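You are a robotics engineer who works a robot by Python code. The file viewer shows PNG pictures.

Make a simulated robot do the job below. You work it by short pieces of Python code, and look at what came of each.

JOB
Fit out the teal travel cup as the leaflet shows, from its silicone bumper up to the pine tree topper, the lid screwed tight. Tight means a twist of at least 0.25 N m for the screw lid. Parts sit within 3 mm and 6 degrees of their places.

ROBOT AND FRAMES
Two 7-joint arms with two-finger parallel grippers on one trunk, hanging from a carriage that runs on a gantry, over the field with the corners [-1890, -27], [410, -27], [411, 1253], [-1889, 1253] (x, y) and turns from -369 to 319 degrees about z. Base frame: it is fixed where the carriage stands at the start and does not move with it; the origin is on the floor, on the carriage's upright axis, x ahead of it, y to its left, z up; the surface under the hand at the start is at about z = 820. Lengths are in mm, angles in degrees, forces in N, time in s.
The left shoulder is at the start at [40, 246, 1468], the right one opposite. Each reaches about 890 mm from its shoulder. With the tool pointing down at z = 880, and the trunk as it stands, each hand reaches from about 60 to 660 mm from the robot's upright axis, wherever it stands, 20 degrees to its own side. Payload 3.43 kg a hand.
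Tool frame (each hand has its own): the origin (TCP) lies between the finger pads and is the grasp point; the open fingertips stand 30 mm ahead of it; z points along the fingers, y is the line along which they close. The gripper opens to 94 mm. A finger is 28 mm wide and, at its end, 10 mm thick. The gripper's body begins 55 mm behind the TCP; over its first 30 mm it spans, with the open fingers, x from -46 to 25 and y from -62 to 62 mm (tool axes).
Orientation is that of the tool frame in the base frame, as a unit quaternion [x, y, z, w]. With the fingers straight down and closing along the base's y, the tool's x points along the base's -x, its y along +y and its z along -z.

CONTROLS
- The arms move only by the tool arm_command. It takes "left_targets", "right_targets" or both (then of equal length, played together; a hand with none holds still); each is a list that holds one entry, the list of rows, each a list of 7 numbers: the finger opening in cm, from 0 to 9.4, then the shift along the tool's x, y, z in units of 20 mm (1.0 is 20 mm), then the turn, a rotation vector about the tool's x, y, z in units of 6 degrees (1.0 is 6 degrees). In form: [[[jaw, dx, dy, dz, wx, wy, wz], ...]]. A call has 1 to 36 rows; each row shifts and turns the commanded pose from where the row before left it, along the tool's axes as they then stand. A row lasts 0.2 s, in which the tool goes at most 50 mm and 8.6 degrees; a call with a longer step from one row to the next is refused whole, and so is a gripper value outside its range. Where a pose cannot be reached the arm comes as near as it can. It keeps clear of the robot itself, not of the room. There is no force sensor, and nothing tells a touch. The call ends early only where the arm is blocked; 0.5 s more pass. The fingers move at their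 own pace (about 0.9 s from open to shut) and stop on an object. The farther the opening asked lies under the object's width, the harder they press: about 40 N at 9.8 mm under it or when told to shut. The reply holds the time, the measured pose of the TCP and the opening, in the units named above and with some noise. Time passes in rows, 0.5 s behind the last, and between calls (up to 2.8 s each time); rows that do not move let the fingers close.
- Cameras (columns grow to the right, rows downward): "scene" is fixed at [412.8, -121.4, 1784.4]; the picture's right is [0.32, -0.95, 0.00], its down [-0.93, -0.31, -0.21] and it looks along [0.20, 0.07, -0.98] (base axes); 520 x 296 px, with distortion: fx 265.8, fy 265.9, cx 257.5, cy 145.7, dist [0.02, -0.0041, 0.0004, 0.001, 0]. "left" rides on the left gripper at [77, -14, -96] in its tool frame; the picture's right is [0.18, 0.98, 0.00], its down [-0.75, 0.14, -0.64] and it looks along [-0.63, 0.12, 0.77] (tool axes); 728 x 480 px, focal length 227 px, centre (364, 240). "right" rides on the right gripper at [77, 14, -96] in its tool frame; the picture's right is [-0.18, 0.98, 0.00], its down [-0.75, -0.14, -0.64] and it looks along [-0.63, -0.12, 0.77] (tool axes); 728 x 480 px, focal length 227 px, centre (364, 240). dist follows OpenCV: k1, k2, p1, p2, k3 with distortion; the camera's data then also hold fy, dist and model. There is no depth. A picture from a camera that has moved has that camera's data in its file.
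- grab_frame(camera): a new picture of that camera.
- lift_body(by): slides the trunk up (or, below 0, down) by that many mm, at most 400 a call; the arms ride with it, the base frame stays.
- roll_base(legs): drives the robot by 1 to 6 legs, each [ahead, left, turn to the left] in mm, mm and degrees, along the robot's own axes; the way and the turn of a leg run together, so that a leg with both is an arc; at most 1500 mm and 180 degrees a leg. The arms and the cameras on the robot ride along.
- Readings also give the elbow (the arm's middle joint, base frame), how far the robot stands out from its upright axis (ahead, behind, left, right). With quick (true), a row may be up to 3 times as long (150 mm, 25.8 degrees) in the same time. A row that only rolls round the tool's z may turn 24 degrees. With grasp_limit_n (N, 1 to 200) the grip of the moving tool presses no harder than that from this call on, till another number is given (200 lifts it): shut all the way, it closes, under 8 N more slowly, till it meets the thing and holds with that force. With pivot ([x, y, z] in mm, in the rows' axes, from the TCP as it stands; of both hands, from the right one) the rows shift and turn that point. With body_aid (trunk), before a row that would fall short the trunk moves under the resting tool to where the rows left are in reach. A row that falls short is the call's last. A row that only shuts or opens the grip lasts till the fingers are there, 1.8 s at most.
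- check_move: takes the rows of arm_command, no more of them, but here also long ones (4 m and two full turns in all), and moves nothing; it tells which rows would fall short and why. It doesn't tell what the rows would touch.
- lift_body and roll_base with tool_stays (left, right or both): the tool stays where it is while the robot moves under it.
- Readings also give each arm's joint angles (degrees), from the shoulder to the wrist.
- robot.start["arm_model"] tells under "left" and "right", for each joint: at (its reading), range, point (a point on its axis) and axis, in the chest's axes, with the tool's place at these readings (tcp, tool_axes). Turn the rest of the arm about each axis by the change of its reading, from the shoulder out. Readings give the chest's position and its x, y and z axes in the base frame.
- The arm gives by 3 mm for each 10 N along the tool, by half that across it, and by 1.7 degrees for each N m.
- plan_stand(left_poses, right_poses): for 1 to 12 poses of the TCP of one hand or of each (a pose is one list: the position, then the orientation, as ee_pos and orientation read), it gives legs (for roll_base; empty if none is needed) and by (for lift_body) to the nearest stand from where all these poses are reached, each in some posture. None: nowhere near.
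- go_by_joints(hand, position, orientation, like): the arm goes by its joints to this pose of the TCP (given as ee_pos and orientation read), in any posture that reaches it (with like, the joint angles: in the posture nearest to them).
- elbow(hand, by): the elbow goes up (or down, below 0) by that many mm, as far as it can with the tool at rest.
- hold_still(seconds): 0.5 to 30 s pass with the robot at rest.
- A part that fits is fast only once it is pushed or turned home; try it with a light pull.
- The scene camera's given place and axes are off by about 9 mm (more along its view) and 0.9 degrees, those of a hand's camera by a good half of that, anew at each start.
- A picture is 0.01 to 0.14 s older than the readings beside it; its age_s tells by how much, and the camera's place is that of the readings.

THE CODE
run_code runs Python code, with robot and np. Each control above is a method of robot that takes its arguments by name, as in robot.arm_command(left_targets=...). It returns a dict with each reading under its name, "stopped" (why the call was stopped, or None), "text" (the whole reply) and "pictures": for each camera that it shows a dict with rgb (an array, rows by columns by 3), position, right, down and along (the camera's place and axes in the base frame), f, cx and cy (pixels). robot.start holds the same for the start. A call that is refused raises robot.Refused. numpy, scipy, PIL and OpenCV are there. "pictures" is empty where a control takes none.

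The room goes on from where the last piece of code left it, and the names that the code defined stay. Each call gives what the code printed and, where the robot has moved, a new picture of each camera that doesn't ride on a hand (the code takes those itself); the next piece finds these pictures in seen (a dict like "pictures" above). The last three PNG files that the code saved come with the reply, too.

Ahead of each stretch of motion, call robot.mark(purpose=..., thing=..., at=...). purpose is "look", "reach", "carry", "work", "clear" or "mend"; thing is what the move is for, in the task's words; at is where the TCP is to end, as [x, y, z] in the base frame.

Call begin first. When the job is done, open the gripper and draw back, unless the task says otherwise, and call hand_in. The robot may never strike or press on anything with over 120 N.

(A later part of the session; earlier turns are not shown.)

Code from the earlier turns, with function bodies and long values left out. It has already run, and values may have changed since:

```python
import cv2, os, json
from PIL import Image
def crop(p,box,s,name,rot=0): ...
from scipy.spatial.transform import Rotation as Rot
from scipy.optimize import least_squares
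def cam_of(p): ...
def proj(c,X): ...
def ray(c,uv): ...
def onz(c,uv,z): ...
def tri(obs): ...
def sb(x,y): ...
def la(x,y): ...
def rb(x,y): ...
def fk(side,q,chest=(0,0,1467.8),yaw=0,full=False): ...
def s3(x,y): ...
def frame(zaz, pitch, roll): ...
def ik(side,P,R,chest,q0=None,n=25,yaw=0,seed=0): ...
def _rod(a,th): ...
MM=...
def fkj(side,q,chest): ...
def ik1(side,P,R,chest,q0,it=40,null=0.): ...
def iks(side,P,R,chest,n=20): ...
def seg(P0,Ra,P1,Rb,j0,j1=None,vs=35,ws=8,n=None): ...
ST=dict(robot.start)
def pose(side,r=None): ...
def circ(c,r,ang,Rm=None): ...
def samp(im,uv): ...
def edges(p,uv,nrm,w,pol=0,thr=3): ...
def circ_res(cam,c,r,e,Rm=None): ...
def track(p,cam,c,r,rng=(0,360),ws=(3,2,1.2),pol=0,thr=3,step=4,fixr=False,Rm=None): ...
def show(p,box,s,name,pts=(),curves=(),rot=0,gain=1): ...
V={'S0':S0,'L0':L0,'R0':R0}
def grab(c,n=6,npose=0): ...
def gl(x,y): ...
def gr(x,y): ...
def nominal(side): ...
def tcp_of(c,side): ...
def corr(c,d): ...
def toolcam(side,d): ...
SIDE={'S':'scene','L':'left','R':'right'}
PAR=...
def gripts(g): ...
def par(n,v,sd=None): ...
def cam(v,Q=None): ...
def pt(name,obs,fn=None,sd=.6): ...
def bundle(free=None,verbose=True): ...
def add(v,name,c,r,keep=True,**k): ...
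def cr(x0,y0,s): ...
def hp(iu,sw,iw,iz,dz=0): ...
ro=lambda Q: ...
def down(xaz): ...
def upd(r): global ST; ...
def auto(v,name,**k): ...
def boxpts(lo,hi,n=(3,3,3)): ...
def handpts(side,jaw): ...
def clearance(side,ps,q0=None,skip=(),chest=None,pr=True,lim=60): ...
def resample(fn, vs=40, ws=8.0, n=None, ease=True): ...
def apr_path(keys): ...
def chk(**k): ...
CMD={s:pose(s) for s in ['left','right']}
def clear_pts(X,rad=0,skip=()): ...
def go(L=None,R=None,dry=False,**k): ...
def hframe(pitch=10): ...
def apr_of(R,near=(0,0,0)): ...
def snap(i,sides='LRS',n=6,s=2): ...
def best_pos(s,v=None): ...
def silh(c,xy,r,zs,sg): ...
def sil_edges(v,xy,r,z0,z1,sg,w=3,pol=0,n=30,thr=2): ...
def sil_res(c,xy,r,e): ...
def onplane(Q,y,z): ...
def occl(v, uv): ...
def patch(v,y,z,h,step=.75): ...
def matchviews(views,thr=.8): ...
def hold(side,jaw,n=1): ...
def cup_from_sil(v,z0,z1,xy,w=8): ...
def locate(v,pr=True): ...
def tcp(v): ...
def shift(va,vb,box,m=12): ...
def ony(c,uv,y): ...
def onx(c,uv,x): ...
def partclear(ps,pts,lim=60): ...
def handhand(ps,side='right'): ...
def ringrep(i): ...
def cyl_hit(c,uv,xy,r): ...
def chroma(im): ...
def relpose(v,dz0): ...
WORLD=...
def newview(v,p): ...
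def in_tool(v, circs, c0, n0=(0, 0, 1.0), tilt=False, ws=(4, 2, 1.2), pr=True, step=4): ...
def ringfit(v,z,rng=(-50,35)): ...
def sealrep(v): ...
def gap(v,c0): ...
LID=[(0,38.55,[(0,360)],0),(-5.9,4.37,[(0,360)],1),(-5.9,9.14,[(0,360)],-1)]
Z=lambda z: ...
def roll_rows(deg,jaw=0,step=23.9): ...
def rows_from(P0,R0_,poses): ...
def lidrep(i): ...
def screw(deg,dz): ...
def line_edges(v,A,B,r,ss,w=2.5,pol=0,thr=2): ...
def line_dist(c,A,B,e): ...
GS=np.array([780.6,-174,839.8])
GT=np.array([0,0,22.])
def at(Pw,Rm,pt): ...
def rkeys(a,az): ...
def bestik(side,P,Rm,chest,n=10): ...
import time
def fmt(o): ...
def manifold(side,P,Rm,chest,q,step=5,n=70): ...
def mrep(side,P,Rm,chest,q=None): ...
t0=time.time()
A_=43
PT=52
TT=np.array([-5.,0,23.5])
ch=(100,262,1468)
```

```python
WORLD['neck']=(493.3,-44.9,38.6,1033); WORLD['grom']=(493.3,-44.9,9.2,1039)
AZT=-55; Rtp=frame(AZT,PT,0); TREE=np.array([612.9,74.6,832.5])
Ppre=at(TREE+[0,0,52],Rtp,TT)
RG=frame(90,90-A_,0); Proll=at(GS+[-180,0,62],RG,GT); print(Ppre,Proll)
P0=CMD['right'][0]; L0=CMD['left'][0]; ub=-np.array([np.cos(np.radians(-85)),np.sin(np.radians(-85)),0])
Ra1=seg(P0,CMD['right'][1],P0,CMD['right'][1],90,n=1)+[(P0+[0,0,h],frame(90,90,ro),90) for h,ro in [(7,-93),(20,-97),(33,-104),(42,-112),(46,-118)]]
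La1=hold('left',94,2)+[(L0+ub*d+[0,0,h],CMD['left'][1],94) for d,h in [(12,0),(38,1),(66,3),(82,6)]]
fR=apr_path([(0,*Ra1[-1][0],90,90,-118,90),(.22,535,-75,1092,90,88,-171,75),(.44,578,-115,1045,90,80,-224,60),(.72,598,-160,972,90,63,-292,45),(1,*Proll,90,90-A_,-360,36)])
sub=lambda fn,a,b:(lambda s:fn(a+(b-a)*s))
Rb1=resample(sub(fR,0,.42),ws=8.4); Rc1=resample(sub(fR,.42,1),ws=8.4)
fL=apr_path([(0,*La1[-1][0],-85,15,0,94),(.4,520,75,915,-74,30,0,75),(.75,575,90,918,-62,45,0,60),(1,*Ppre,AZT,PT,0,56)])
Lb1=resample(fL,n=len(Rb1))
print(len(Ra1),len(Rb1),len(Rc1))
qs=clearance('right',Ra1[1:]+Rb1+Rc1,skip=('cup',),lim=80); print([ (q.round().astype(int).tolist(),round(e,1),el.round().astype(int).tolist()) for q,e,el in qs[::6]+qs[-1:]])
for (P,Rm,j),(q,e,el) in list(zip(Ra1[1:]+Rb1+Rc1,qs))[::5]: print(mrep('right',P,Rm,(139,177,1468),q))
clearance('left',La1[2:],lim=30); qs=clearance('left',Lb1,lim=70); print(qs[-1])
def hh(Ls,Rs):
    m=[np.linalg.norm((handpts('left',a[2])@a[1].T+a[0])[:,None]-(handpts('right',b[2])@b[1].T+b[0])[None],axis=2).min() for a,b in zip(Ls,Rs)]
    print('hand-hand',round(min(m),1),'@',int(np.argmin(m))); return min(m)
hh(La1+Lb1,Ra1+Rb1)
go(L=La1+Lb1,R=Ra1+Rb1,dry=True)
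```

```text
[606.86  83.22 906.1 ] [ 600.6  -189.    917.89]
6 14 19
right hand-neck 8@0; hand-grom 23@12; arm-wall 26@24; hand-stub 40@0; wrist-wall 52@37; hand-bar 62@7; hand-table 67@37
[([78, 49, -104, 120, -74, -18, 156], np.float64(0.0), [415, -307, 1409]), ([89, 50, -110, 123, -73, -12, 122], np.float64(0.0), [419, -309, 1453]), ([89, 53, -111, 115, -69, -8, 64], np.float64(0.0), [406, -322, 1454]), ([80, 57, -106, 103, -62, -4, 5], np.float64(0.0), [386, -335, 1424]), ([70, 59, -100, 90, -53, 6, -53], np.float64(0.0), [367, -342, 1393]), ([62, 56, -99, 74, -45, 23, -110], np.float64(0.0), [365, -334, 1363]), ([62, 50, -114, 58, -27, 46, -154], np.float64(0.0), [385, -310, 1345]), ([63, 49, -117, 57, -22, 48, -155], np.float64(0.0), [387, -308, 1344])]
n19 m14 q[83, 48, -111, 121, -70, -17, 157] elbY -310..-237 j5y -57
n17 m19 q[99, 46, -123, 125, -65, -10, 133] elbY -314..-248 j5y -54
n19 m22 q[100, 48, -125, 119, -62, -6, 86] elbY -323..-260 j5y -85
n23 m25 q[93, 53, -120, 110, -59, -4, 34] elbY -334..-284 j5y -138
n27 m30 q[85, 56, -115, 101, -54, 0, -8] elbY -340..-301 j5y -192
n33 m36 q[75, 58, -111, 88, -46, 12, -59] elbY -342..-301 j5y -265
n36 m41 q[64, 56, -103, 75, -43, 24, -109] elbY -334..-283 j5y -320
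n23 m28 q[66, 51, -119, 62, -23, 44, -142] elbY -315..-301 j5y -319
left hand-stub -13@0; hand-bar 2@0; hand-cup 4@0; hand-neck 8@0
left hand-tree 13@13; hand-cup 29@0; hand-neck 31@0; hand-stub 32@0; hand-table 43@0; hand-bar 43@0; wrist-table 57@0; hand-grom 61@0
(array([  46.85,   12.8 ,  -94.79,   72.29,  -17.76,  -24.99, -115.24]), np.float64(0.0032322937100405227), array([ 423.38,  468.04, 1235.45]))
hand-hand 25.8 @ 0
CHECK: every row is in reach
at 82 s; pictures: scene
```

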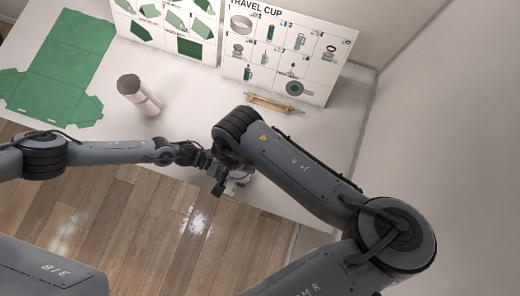

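```python
fR=apr_path([(0,*Ra1[-1][0],90,90,-118,90),(.2,560,-35,1092,90,90,-166,75),(.42,640,-50,1030,90,88,-220,60),(.62,655,-90,960,90,78,-268,50),(.82,632,-145,922,90,60,-316,42),(1,*(Proll+[4,0,-8]),90,90-A_,-360,36)])
Rb1=resample(sub(fR,0,.42),ws=8.4); Rc1=resample(sub(fR,.42,1),ws=8.4); Lb1=resample(fL,n=len(Rb1))
print(len(Ra1),len(Rb1),len(Rc1))
qs=clearance('right',Ra1[1:]+Rb1+Rc1,skip=('cup',),lim=80)
for (P,Rm,j),(q,e,el) in list(zip(Ra1[1:]+Rb1+Rc1,qs))[1::3]: print(P.round(),el.round(),mrep('right',P,Rm,(139,177,1468),q))
hh(La1+Lb1,Ra1+Rb1); hh([Lb1[-1]]*len(Rc1),Rc1)
print(ST['stands out'],ST['right_elbow'],ST['robot x, y, heading'])
# wall position check from the stored pictures
show(V['S0'],(260,0,520,296),4,'a.png',curves=[proj(cam('S0'),np.linspace([300,y,819],[1100,y,819],20)) for y in (-425,)])
```

```text
6 14 19
right hand-neck 8@0; hand-grom 25@10; hand-stub 40@0; arm-wall 49@37; wrist-wall 52@37; hand-table 56@34; hand-bar 67@0
[ 493.  -46. 1072.] [ 416. -308. 1419.] n18 m16 q[91, 47, -118, 123, -66, -14, 156] elbY -311..-237 j5y -55
[ 493.  -46. 1098.] [ 420. -308. 1446.] n17 m18 q[98, 46, -122, 126, -66, -10, 138] elbY -313..-240 j5y -52
[ 520.  -38. 1097.] [ 434. -294. 1456.] n17 m21 q[100, 43, -124, 121, -63, -7, 117] elbY -301..-228 j5y -45
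[ 553.  -35. 1093.] [ 447. -279. 1461.] n18 m22 q[101, 39, -125, 114, -61, -3, 90] elbY -288..-210 j5y -43
[ 592.  -37. 1078.] [ 457. -264. 1456.] n18 m23 q[97, 37, -123, 104, -61, -1, 61] elbY -274..-205 j5y -49
[ 629.  -45. 1046.] [ 466. -250. 1435.] n21 m24 q[92, 34, -123, 93, -57, 1, 30] elbY -259..-195 j5y -69
[ 642.  -52. 1025.] [ 464. -247. 1416.] n23 m27 q[88, 34, -120, 87, -56, 1, 9] elbY -254..-191 j5y -86
[652. -70. 987.] [ 454. -254. 1391.] n28 m31 q[80, 37, -116, 80, -53, 2, -24] elbY -259..-207 j5y -137
[655. -94. 956.] [ 439. -265. 1368.] n35 m34 q[73, 40, -110, 73, -50, 7, -57] elbY -267..-215 j5y -199
[ 645. -120.  935.] [ 418. -282. 1352.] n40 m40 q[68, 44, -107, 68, -44, 16, -87] elbY -282..-209 j5y -258
[ 631. -146.  922.] [ 402. -293. 1342.] n42 m43 q[62, 46, -104, 62, -41, 27, -117] elbY -293..-220 j5y -309
[ 618. -170.  913.] [ 396. -297. 1338.] n27 m34 q[63, 47, -113, 58, -30, 40, -138] elbY -297..-272 j5y -308
[ 605. -189.  910.] [ 392. -300. 1338.] n19 m22 q[64, 47, -125, 55, -13, 50, -148] elbY -300..-286 j5y -328
hand-hand 25.8 @ 0
hand-hand 59.7 @ 2
[438.0, 94.0, 307.0, 556.0] [414.6, -305.1, 1406.3] [139.0, 175.4, -0.2]
at 82 s; pictures: a.png
```

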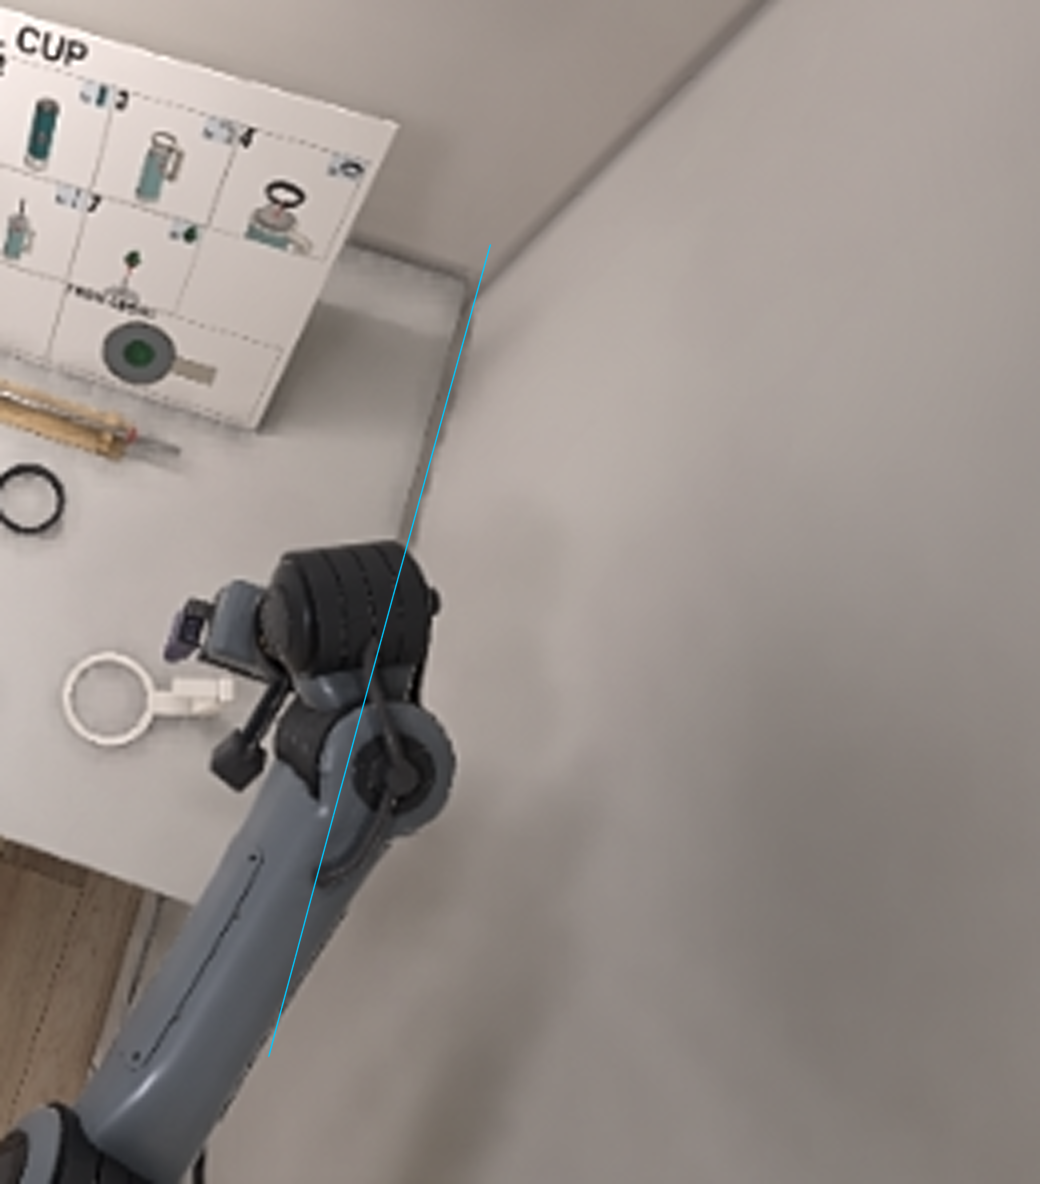

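```python
fR=apr_path([(0,*Ra1[-1][0],90,90,-118,90),(.2,556,-42,1090,90,90,-166,75),(.42,628,-65,1025,90,88,-220,60),(.62,640,-102,960,90,78,-268,50),(.82,626,-150,924,90,60,-316,42),(1,*(Proll+[4,0,-8]),90,90-A_,-360,36)])
Rb1=resample(sub(fR,0,.42),ws=8.4); Rc1=resample(sub(fR,.42,1),ws=8.4); Lb1=resample(fL,n=len(Rb1))
ok=hh(La1+Lb1,Ra1+Rb1)>20
if ok:
    robot.mark(purpose='clear',thing='screw lid',at=Ra1[-1][0].round(1).tolist())
    r=go(L=La1,R=Ra1)
    snap(45,'RLS')
```

```text
hand-hand 25.8 @ 0
t 83.7 stopped None
left [486.1, 40.3, 886.3] [0.586, -0.535, 0.449, 0.412] w 93.7 q [28.7, 12.4, -89.7, 59.3, -3.5, 27.4, -152.5] elb [343.9, 465.3, 1174.4]
right [494.8, -45.9, 1098.1] [-0.244, 0.97, 0.001, 0.003] w 89.9 q [88.4, 49.6, -109.8, 125.0, -72.8, -12.9, 135.2] elb [420.8, -307.3, 1454.0]
chest [139.1, 177.2, 1468.5] [139.0, 175.4, -0.2]
{"left joints allow a turn about the tool's z of": [70.0, -280.0], "right joints allow a turn about the tool's z of": [30.0, -310.0]}
left err pos [0.84 1.79 0.8 ] rot(base) [-0.06  0.13  0.1 ]
right err pos [ 2.2 -0.4 -0.4] rot(base) [ 0.19 -0.31  0.24]
at 84 s; pictures: scene, a.png, b.png, c.png
```

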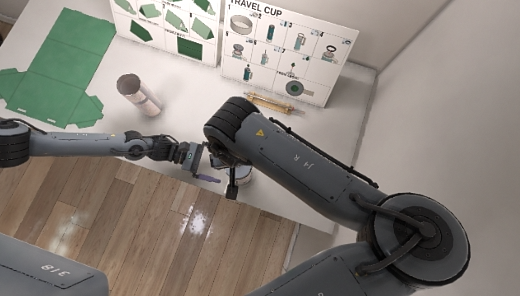

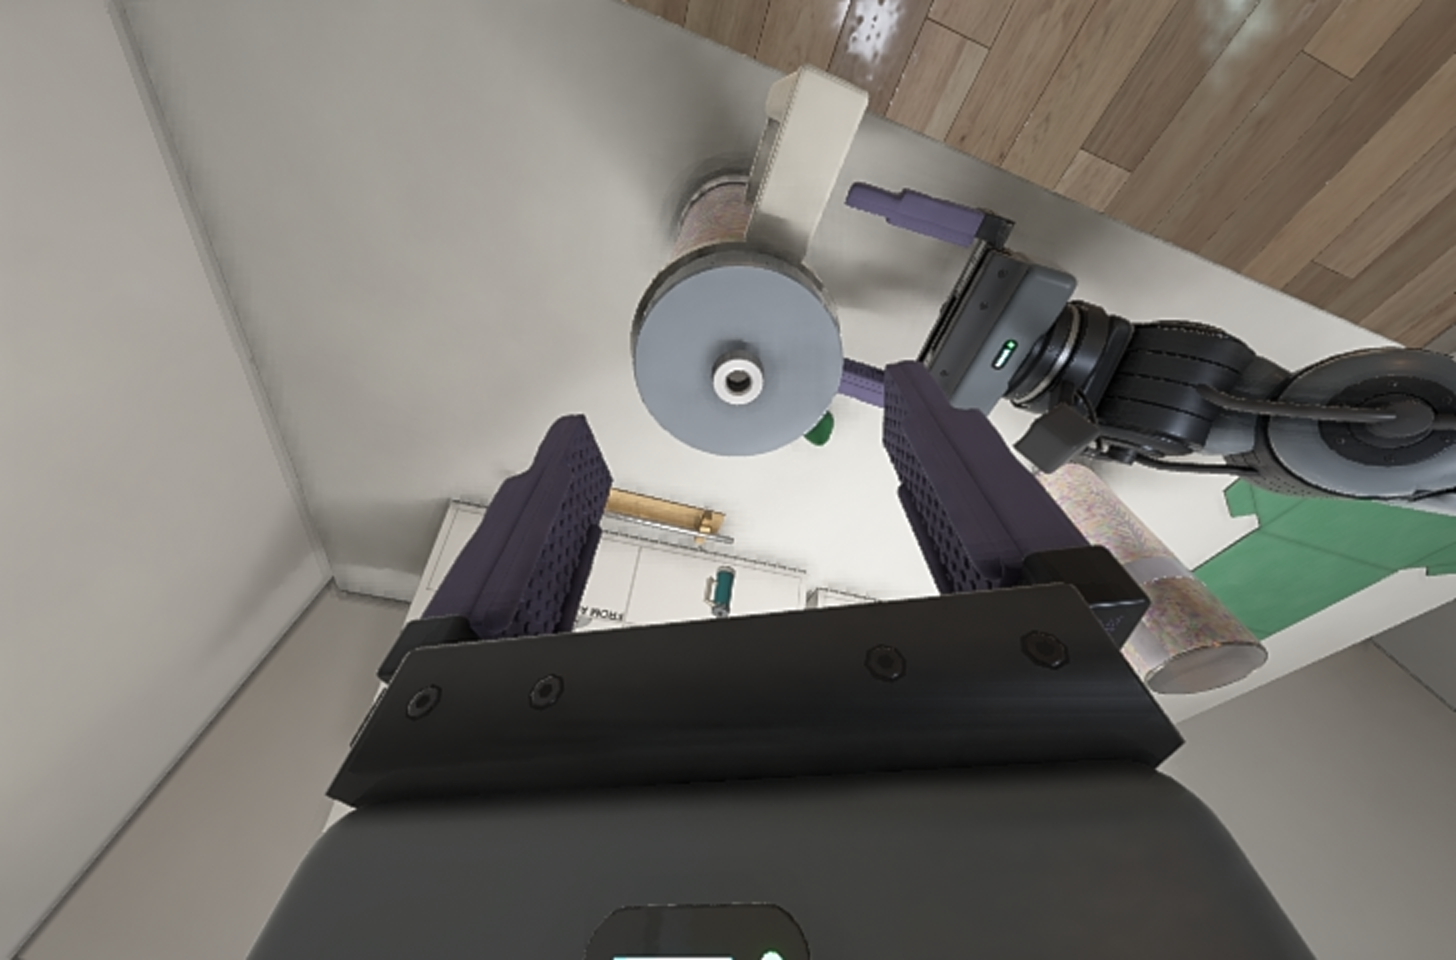

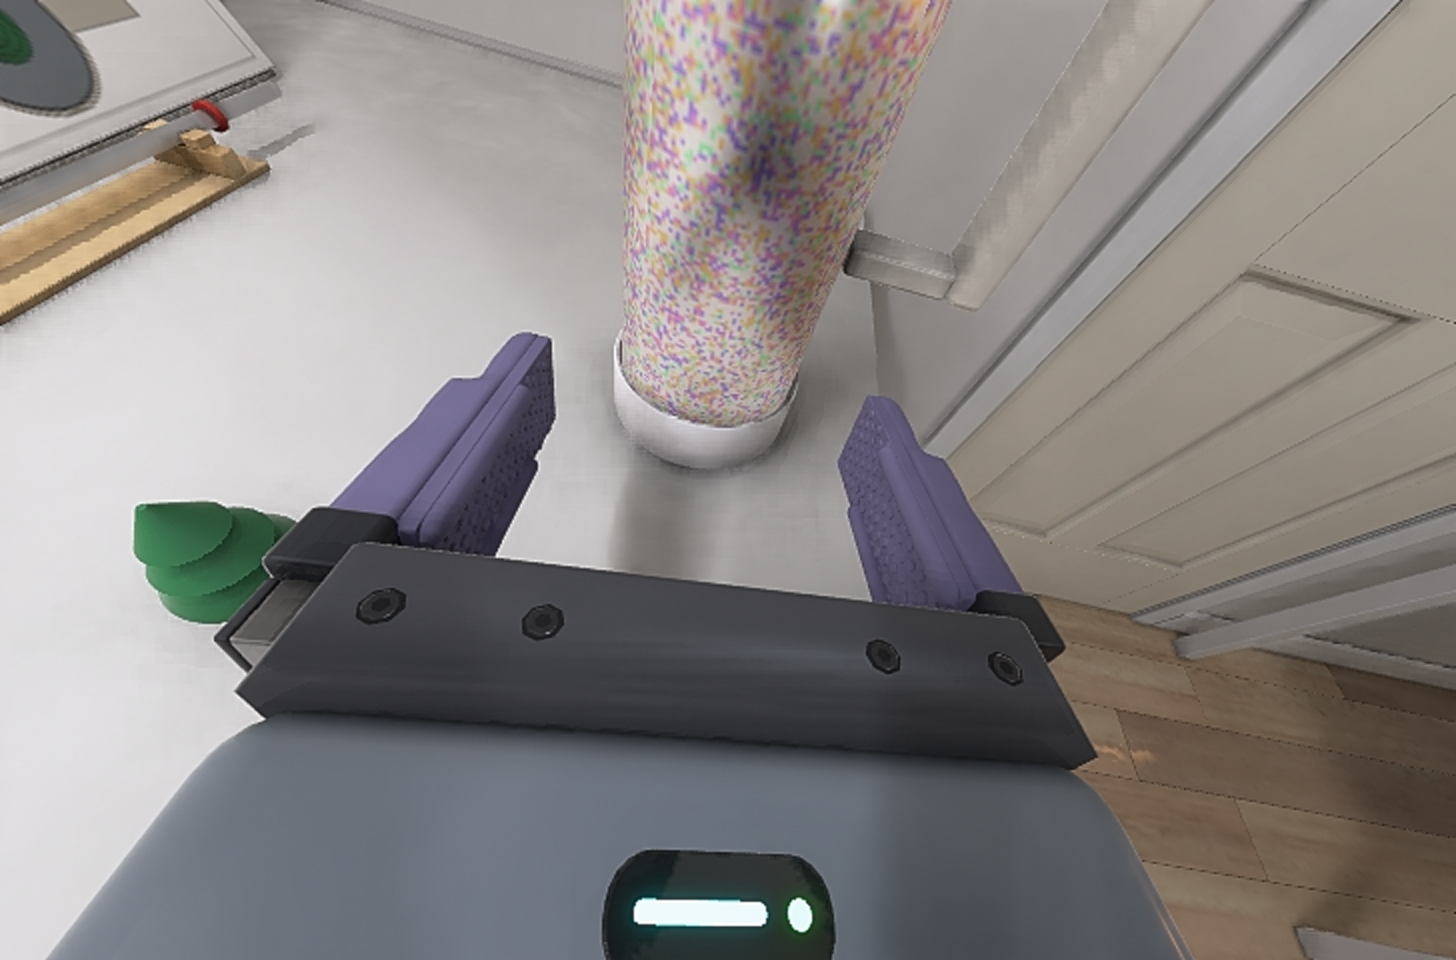

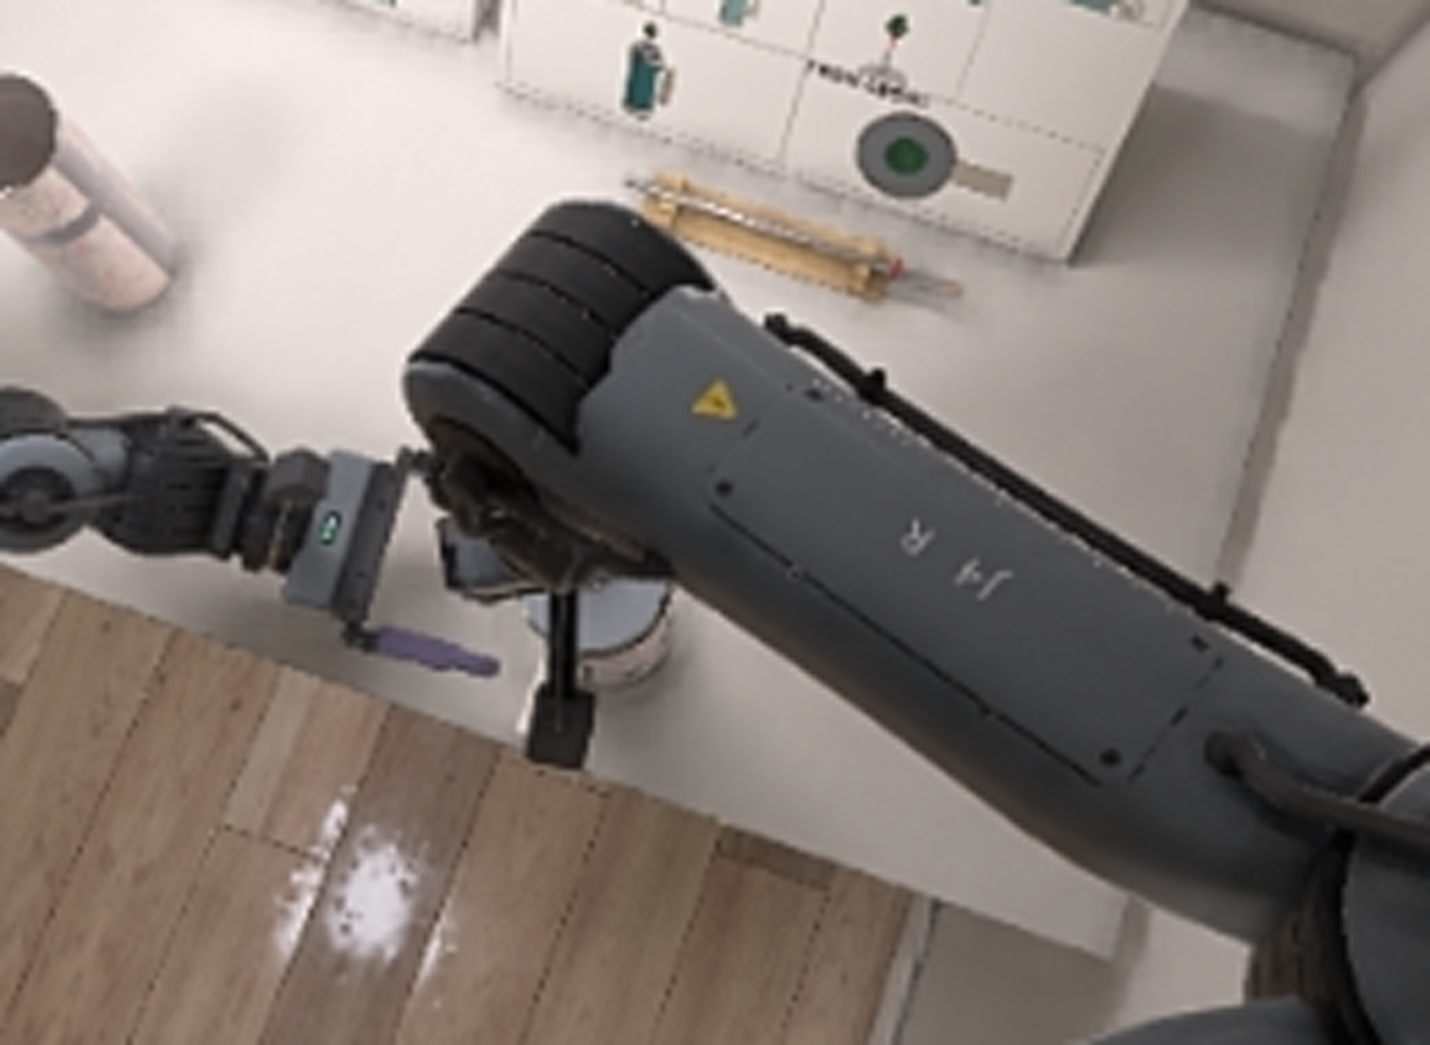

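```python
x,E=in_tool('R45',LID,(1.5,0,65.)); P,Rt=tcp('R45'); print('lid top centre',P+Rt@x[:3])
robot.mark(purpose='reach',thing='pine tree topper',at=Ppre.round(1).tolist())
r=go(L=Lb1,R=Rb1)
snap(46,'LR')
```

```text
R45 in tool [ 0.55  0.69 66.3   0.    0.  ] res 0.2 [90, 90, 90]
lid top centre [ 493.61  -45.09 1031.71]
t 87.1 stopped None
left [609.3, 83.9, 907.4] [0.839, -0.436, 0.288, 0.149] w 60.7 q [37.8, 13.1, -80.4, 72.3, -20.9, -28.7, -128.2] elb [392.9, 470.7, 1204.7]
right [627.4, -64.5, 1023.6] [0.907, -0.422, -0.007, -0.014] w 59.5 q [89.0, 36.6, -122.3, 91.1, -55.6, -0.3, 14.0] elb [466.4, -251.3, 1445.5]
chest [140.3, 177.9, 1467.2] [139.0, 175.4, -0.2]
{"left joints allow a turn about the tool's z of": [100.0, -150.0], "right joints allow a turn about the tool's z of": [170.0, -190.0]}
left err pos [2.44 0.68 1.3 ] rot(base) [0.15 0.03 0.1 ]
right err pos [-0.6  0.5 -1.4] rot(base) [-0.21  0.05  0.1 ]
at 87 s; pictures: scene, a.png, b.png
```

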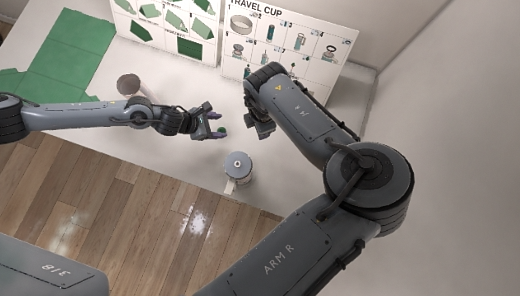

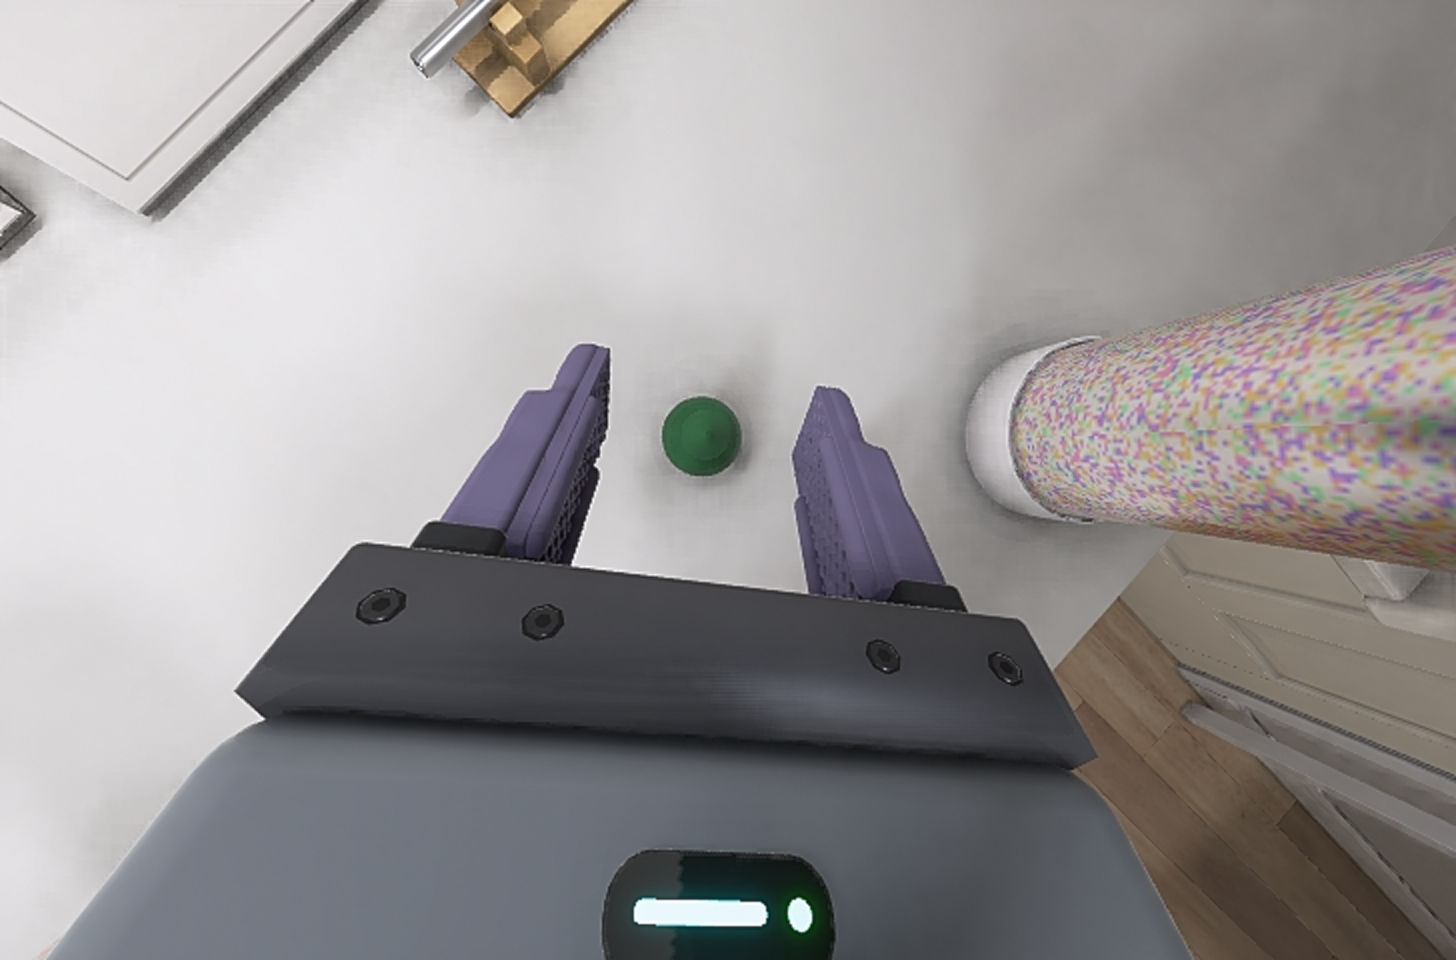

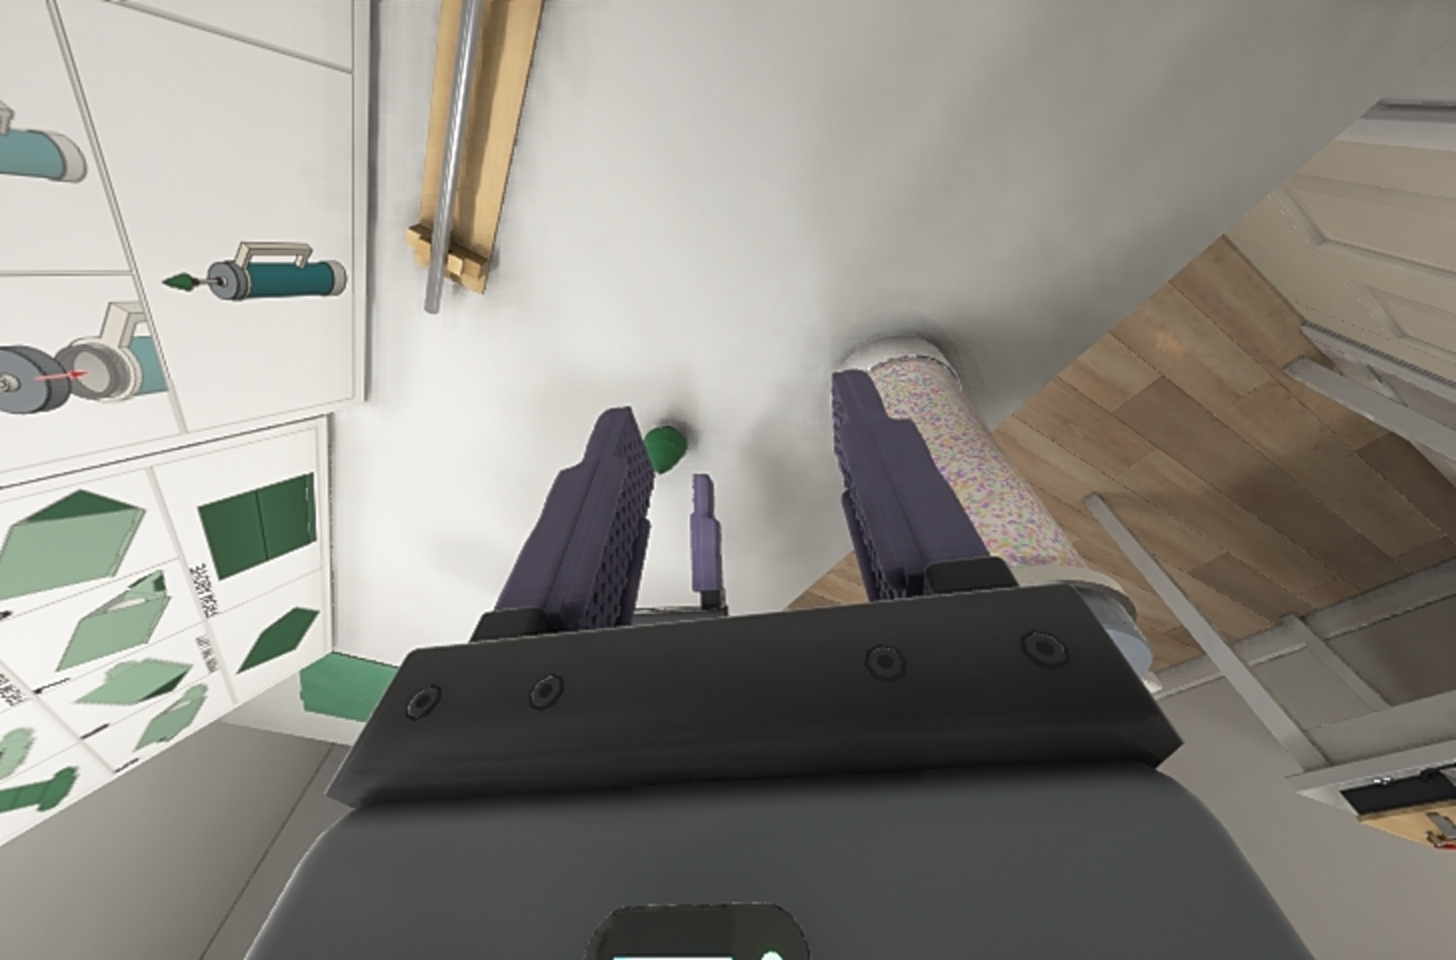

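```python
def tree_prof(d):
    rt,h1,r1,h2,r2,h3,r3,H,r1t,r2t=d
    return [(0,rt,h1,rt),(h1,r1,h2,r1t),(h2,r2,h3,r2t),(h3,r3,H,.5)]
TD=np.array([8.7,13.3,16.7,24,13.4,34.5,9.7,47.5,9.,6.5])
def tree_sd(c,B,Rm,d,e):
    o=(c['t']-B)@Rm; rr=ray(c,e)@Rm; best=np.full(len(e),1e9)
    for h0,r0,h1,r1 in tree_prof(d):
        h=np.linspace(h0,h1,7); r=np.linspace(r0,r1,7)
        for hh_,r_ in zip(h,r):
            # image-space distance to the projected disc
            ang=np.arange(0,360,6); u=proj(c,circ(B+Rm[:,2]*hh_,r_,ang,Rm))
            pass
    return best
def tree_hulls(c,B,Rm,d):
    ang=np.arange(0,360,5); out=[]
    for h0,r0,h1,r1 in tree_prof(d):
        u=np.vstack([proj(c,circ(B+Rm[:,2]*h0,r0,ang,Rm)),proj(c,circ(B+Rm[:,2]*h1,r1,ang,Rm))])
        out.append(ConvexHull(u).equations)
    return out
from scipy.spatial import ConvexHull
def tree_sd(c,B,Rm,d,e): return np.min([(e@H[:,:2].T+H[:,2]).max(1) for H in tree_hulls(c,B,Rm,d)],0)
def tree_edges(v,c,B,Rm,d,w=2.5,n=90,keep=None):
    u0=proj(c,B+Rm[:,2]*20)[0]; a=np.radians(np.arange(n)*360/n); dirs=np.stack([np.cos(a),np.sin(a)],1)
    Hs=tree_hulls(c,B,Rm,d); sd=lambda e:np.min([(e@H[:,:2].T+H[:,2]).max(1) for H in Hs],0)
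    lo=np.zeros(n); hi=np.full(n,200.)
    for k in range(16):
        m=(lo+hi)/2; ins=sd(u0+dirs*m[:,None])<0; lo=np.where(ins,m,lo); hi=np.where(ins,hi,m)
    u=u0+dirs*lo[:,None]; g=np.stack([sd(u+[.05,0])-sd(u-[.05,0]),sd(u+[0,.05])-sd(u-[0,.05])],1); g/=np.linalg.norm(g,axis=1)[:,None]
    e,ok=edges(V[v],u,g,w,1,5)
    out=samp(V[v]['f32'],(e+g*2.2)[:,None])[:,0]; ok&=out.mean(1)>95
    if keep is not None: ok&=keep(e)
    return e[ok],u
vs=['R13','R33','L45','L46','R10']; x=np.r_[612.9,74.6,TD,np.zeros(2*len(vs))]; I3=np.eye(3)
def tcam(v,k,x):
    c=dict(cam(v)); c['cx']=c['cx']+x[12+2*k]; c['cy']=c['cy']+x[13+2*k]; return c
for w in (3,1.5,1.2):
    E=[tree_edges(v,tcam(v,k,x),np.r_[x[:2],819.15],I3,x[2:12],w)[0] for k,v in enumerate(vs)]
    f=lambda x:np.concatenate([tree_sd(tcam(v,k,x),np.r_[x[:2],819.15],I3,x[2:12],E[k]) for k,v in enumerate(vs)]+[x[12:]*.15,(x[2:12]-TD)*.05])
    s=least_squares(f,x,loss='cauchy',f_scale=.3); x=s.x
print(x[:2],x[2:12],x[12:],np.median(np.abs(s.fun)),[len(e) for e in E]); TD=x[2:12].copy(); XT=x.copy()
ims=[]
for k,v in enumerate(vs[:4]):
    c=tcam(v,k,x); B=np.r_[x[:2],819.15]; u=proj(c,B+[0,0,22])[0].astype(int); u[0]=max(u[0],45)
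    show(V[v],(u[0]-45,u[1]-45,u[0]+45,u[1]+45),7,'a.png',pts=[E[k]],curves=[proj(c,circ(B+[0,0,h],r,np.arange(0,361,10))) for h,r,_,_ in tree_prof(TD)]); ims.append(np.array(Image.open('a.png')))
Image.fromarray(np.vstack([np.hstack(ims[:2]),np.hstack(ims[2:])])).save('a.png')
```

```text
[613.95  74.  ] [ 8.58 13.46 17.   24.76 13.28 34.58  9.37 48.28  9.44  6.01] [-0.14 -0.15  1.54  0.31  3.63 -1.09  0.08  0.04 -0.36 -0.02] 0.1269189272910225 [89, 46, 62, 90, 88]
at 87 s; pictures: a.png
```

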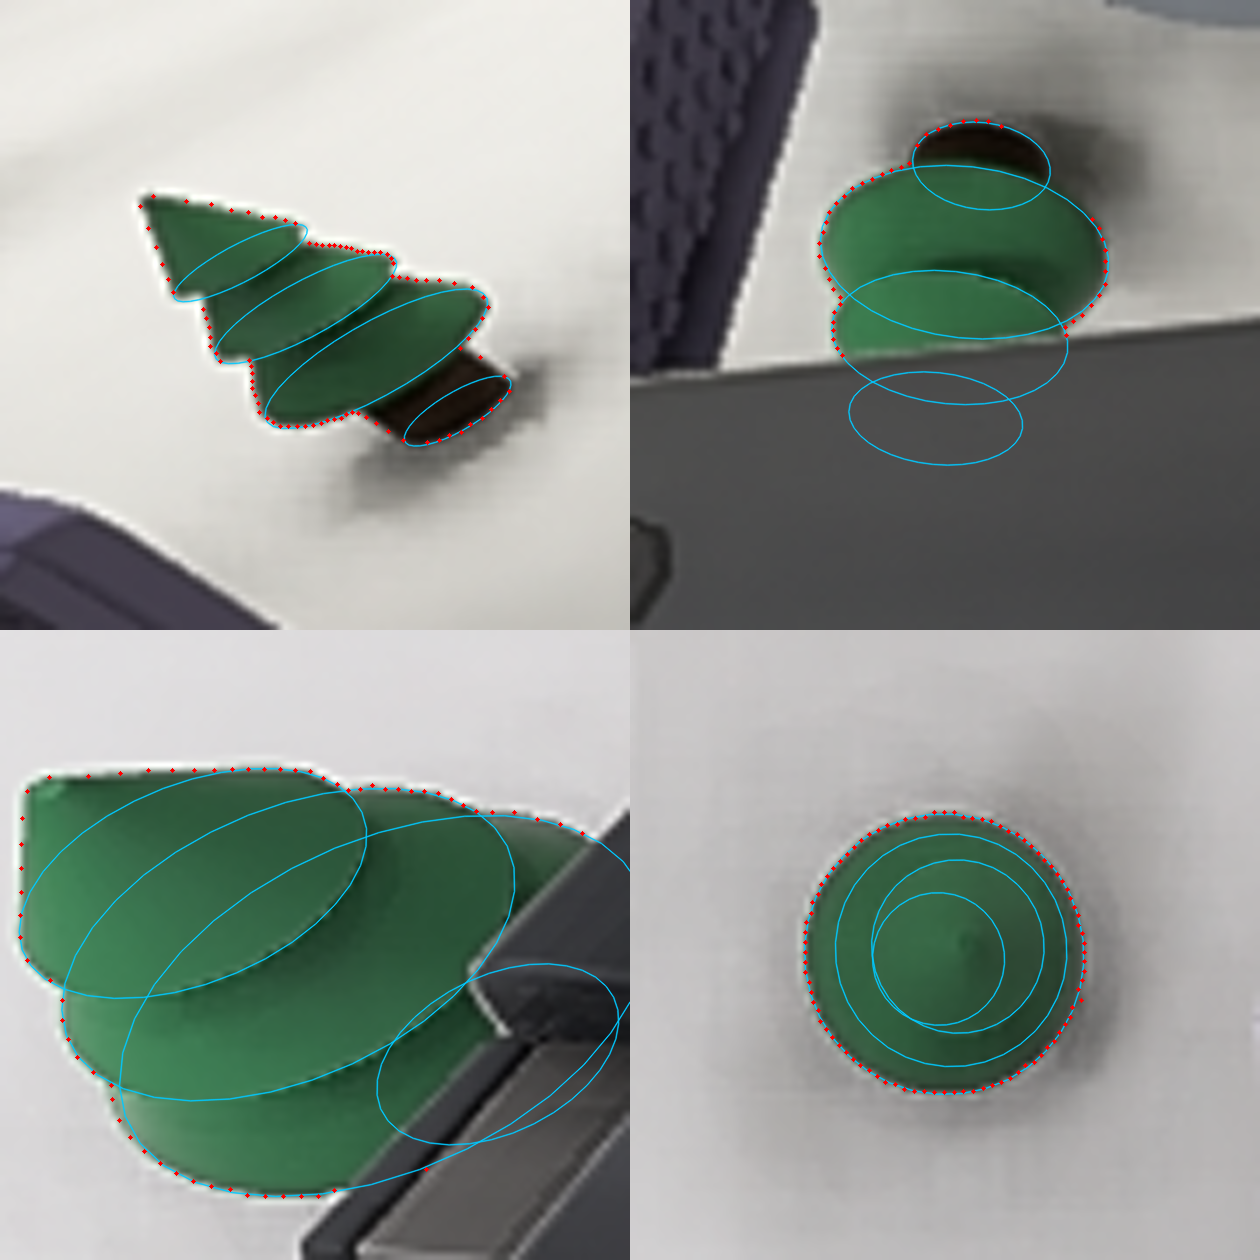

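```python
tl=toolcam('left',PAR['left']); P,Rt=tcp('L46'); print(P,CMD['left'][0],pose('left')[0])
B=np.r_[XT[:2],819.15+TD[1]]; print('rim in tool',Rt.T@(B-P),'TT would be at',P+Rt@TT)
h=60.7/2
cur=[proj(tl,np.array([[14,s*h,-20],[14,s*h,31],[-14,s*h,31],[-14,s*h,-20]])) for s in (1,-1)]+[proj(tl,np.array([[14,s*h,31],[14,s*(h+10),31],[14,s*(h+10),10]])) for s in (1,-1)]
show(V['L46'],(250,160,470,300),6,'a.png',curves=cur+[proj(tl,circ(TT,17,np.arange(0,361,10),Rt.T))],gain=1.2)
h=93.7/2
cur=[proj(tl,np.array([[14,s*h,-20],[14,s*h,31],[-14,s*h,31],[-14,s*h,-20]])) for s in (1,-1)]+[proj(tl,np.array([[14,s*h,31],[14,s*(h+10),31],[14,s*(h+10),10]])) for s in (1,-1)]
show(V['L45'],(230,150,490,300),5,'b.png',curves=cur,gain=1.2)
os.remove('c.png')
```

```text
[608.82  84.76 906.15] [606.86  83.22 906.1 ] [609.3  83.9 907.4]
rim in tool [-35.94   2.04  65.23] TT would be at [614.86  76.17 884.54]
at 87 s; pictures: a.png, b.png
```

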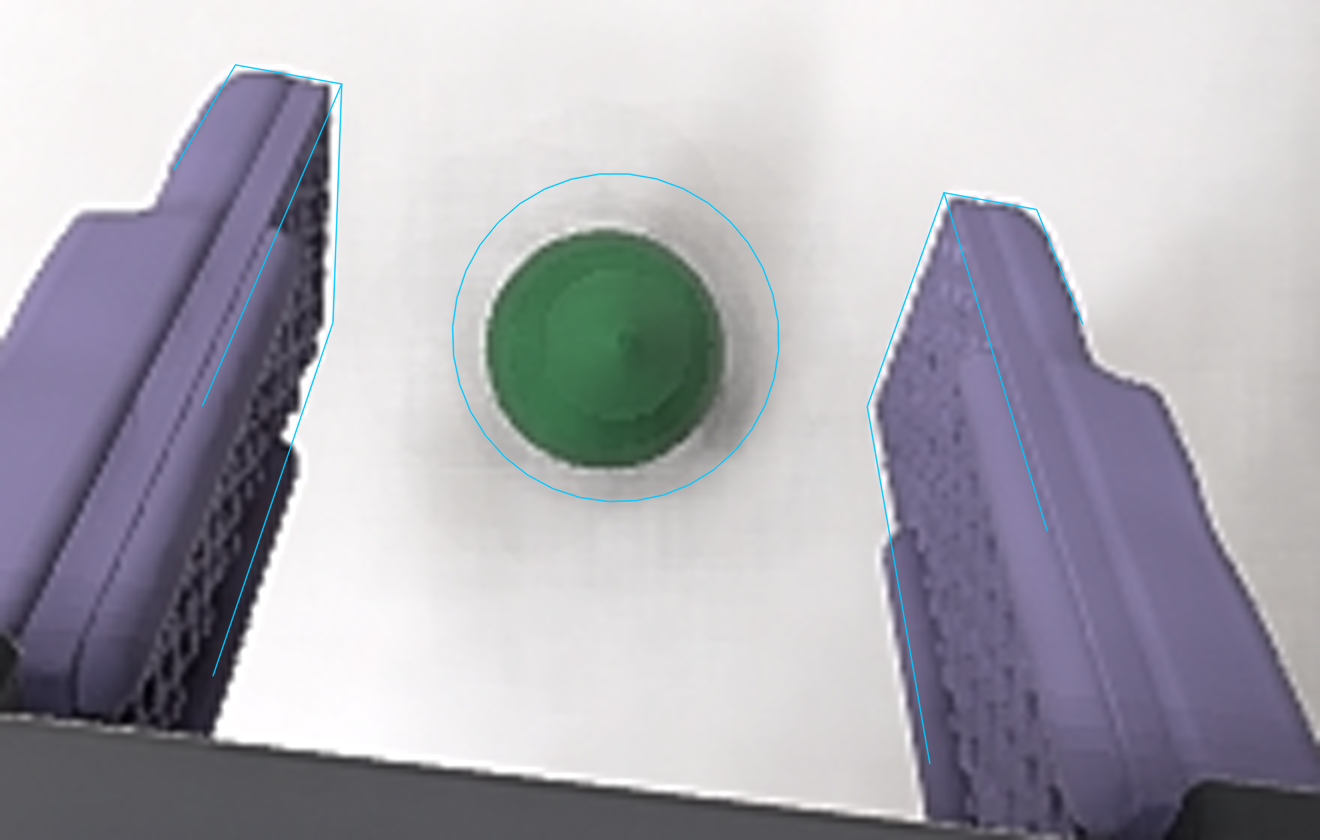

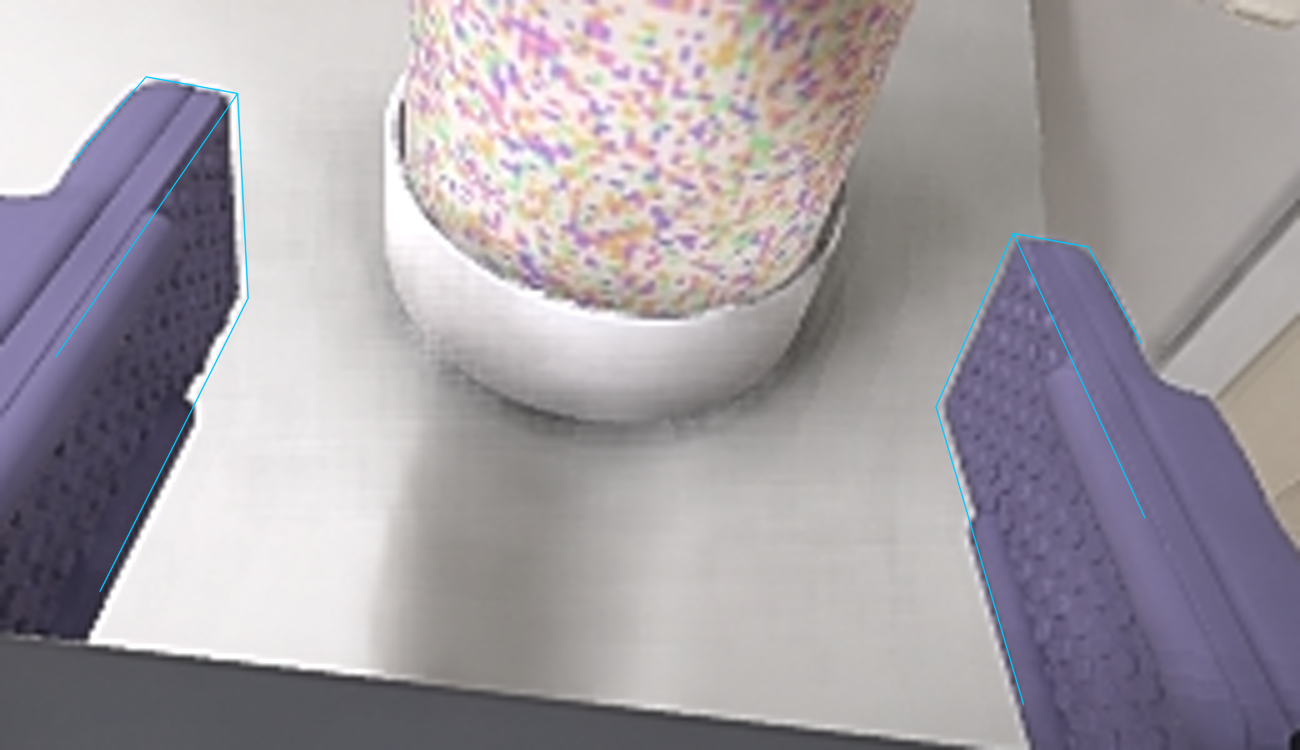

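```python
des=B-Rt@TT; Pg=des-np.array([1.6,1.2,-0.3]); print(des,Pg)
Pc=CMD['left'][0]
Ld=[(Pc+(Pg-Pc)*np.array([min(1,1.6*f),min(1,1.6*f),f]),Rtp,j) for f,j in [(.2,52),(.55,48),(.85,45),(1,44)]]
robot.mark(purpose='reach',thing='pine tree topper',at=Pg.round(1).tolist())
r=go(L=Ld)
snap(47,'LR')
def tree_in_tool(v,c0,R0_,tilt=False,ws=(4,2,1.2),keep=None,pr=True):
    c=toolcam(SIDE[v[0]],PAR[SIDE[v[0]]]); x=np.r_[c0,0,0].astype(float)
    def BR(x):
        Rm=R0_@Rot.from_rotvec(np.radians([x[3],x[4],0])).as_matrix(); return x[:3]-Rm[:,2]*TD[1],Rm
    for w in ws:
        e,u=tree_edges(v,c,*BR(x),TD,w,keep=keep)
        s=least_squares(lambda x:np.r_[tree_sd(c,*BR(x),TD,e),x[3:]*(.02 if tilt else 50)],x,loss='cauchy',f_scale=.3); x=s.x
    if pr: print(v,'rim in tool',x,'res',round(float(np.median(np.abs(s.fun))),2),len(e))
    return x,e,BR(x)
P,Rt=tcp('L47'); x,e,(Bt,Rb_)=tree_in_tool('L47',TT,Rt.T); print('TCP',P,'rim world',P+Rt@x[:3])
show(V['L47'],(270,160,440,290),7,'a.png',pts=[e],curves=[proj(tl,circ(TT,17,np.arange(0,361,10),Rt.T))],gain=1.2)
```

```text
[607.9   82.59 854.21] [606.3   81.39 854.51]
t 88.2 stopped None
left [606.7, 80.7, 854.3] [0.839, -0.436, 0.288, 0.149] w 45.0 q [36.2, 7.8, -83.4, 59.4, -15.6, -21.3, -131.6] elb [387.2, 439.4, 1198.6]
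right [627.5, -64.5, 1023.8] [0.907, -0.422, -0.007, -0.014] w 59.5 q [89.0, 36.6, -122.3, 91.1, -55.7, -0.3, 14.1] elb [466.4, -251.3, 1445.5]
chest [140.3, 177.9, 1467.2] [139.0, 175.4, -0.2]
{"left joints allow a turn about the tool's z of": [100.0, -130.0]}
left err pos [ 0.4  -0.69 -0.21] rot(base) [0.15 0.03 0.1 ]
right err pos [-0.5  0.5 -1.2] rot(base) [-0.21  0.05  0.1 ]
L47 rim in tool [-6.01  0.08 22.92  0.    0.  ] res 0.1 28
TCP [607.79  81.1  853.17] rim world [613.07  73.46 831.37]
at 88 s; pictures: scene, b.png, a.png
```

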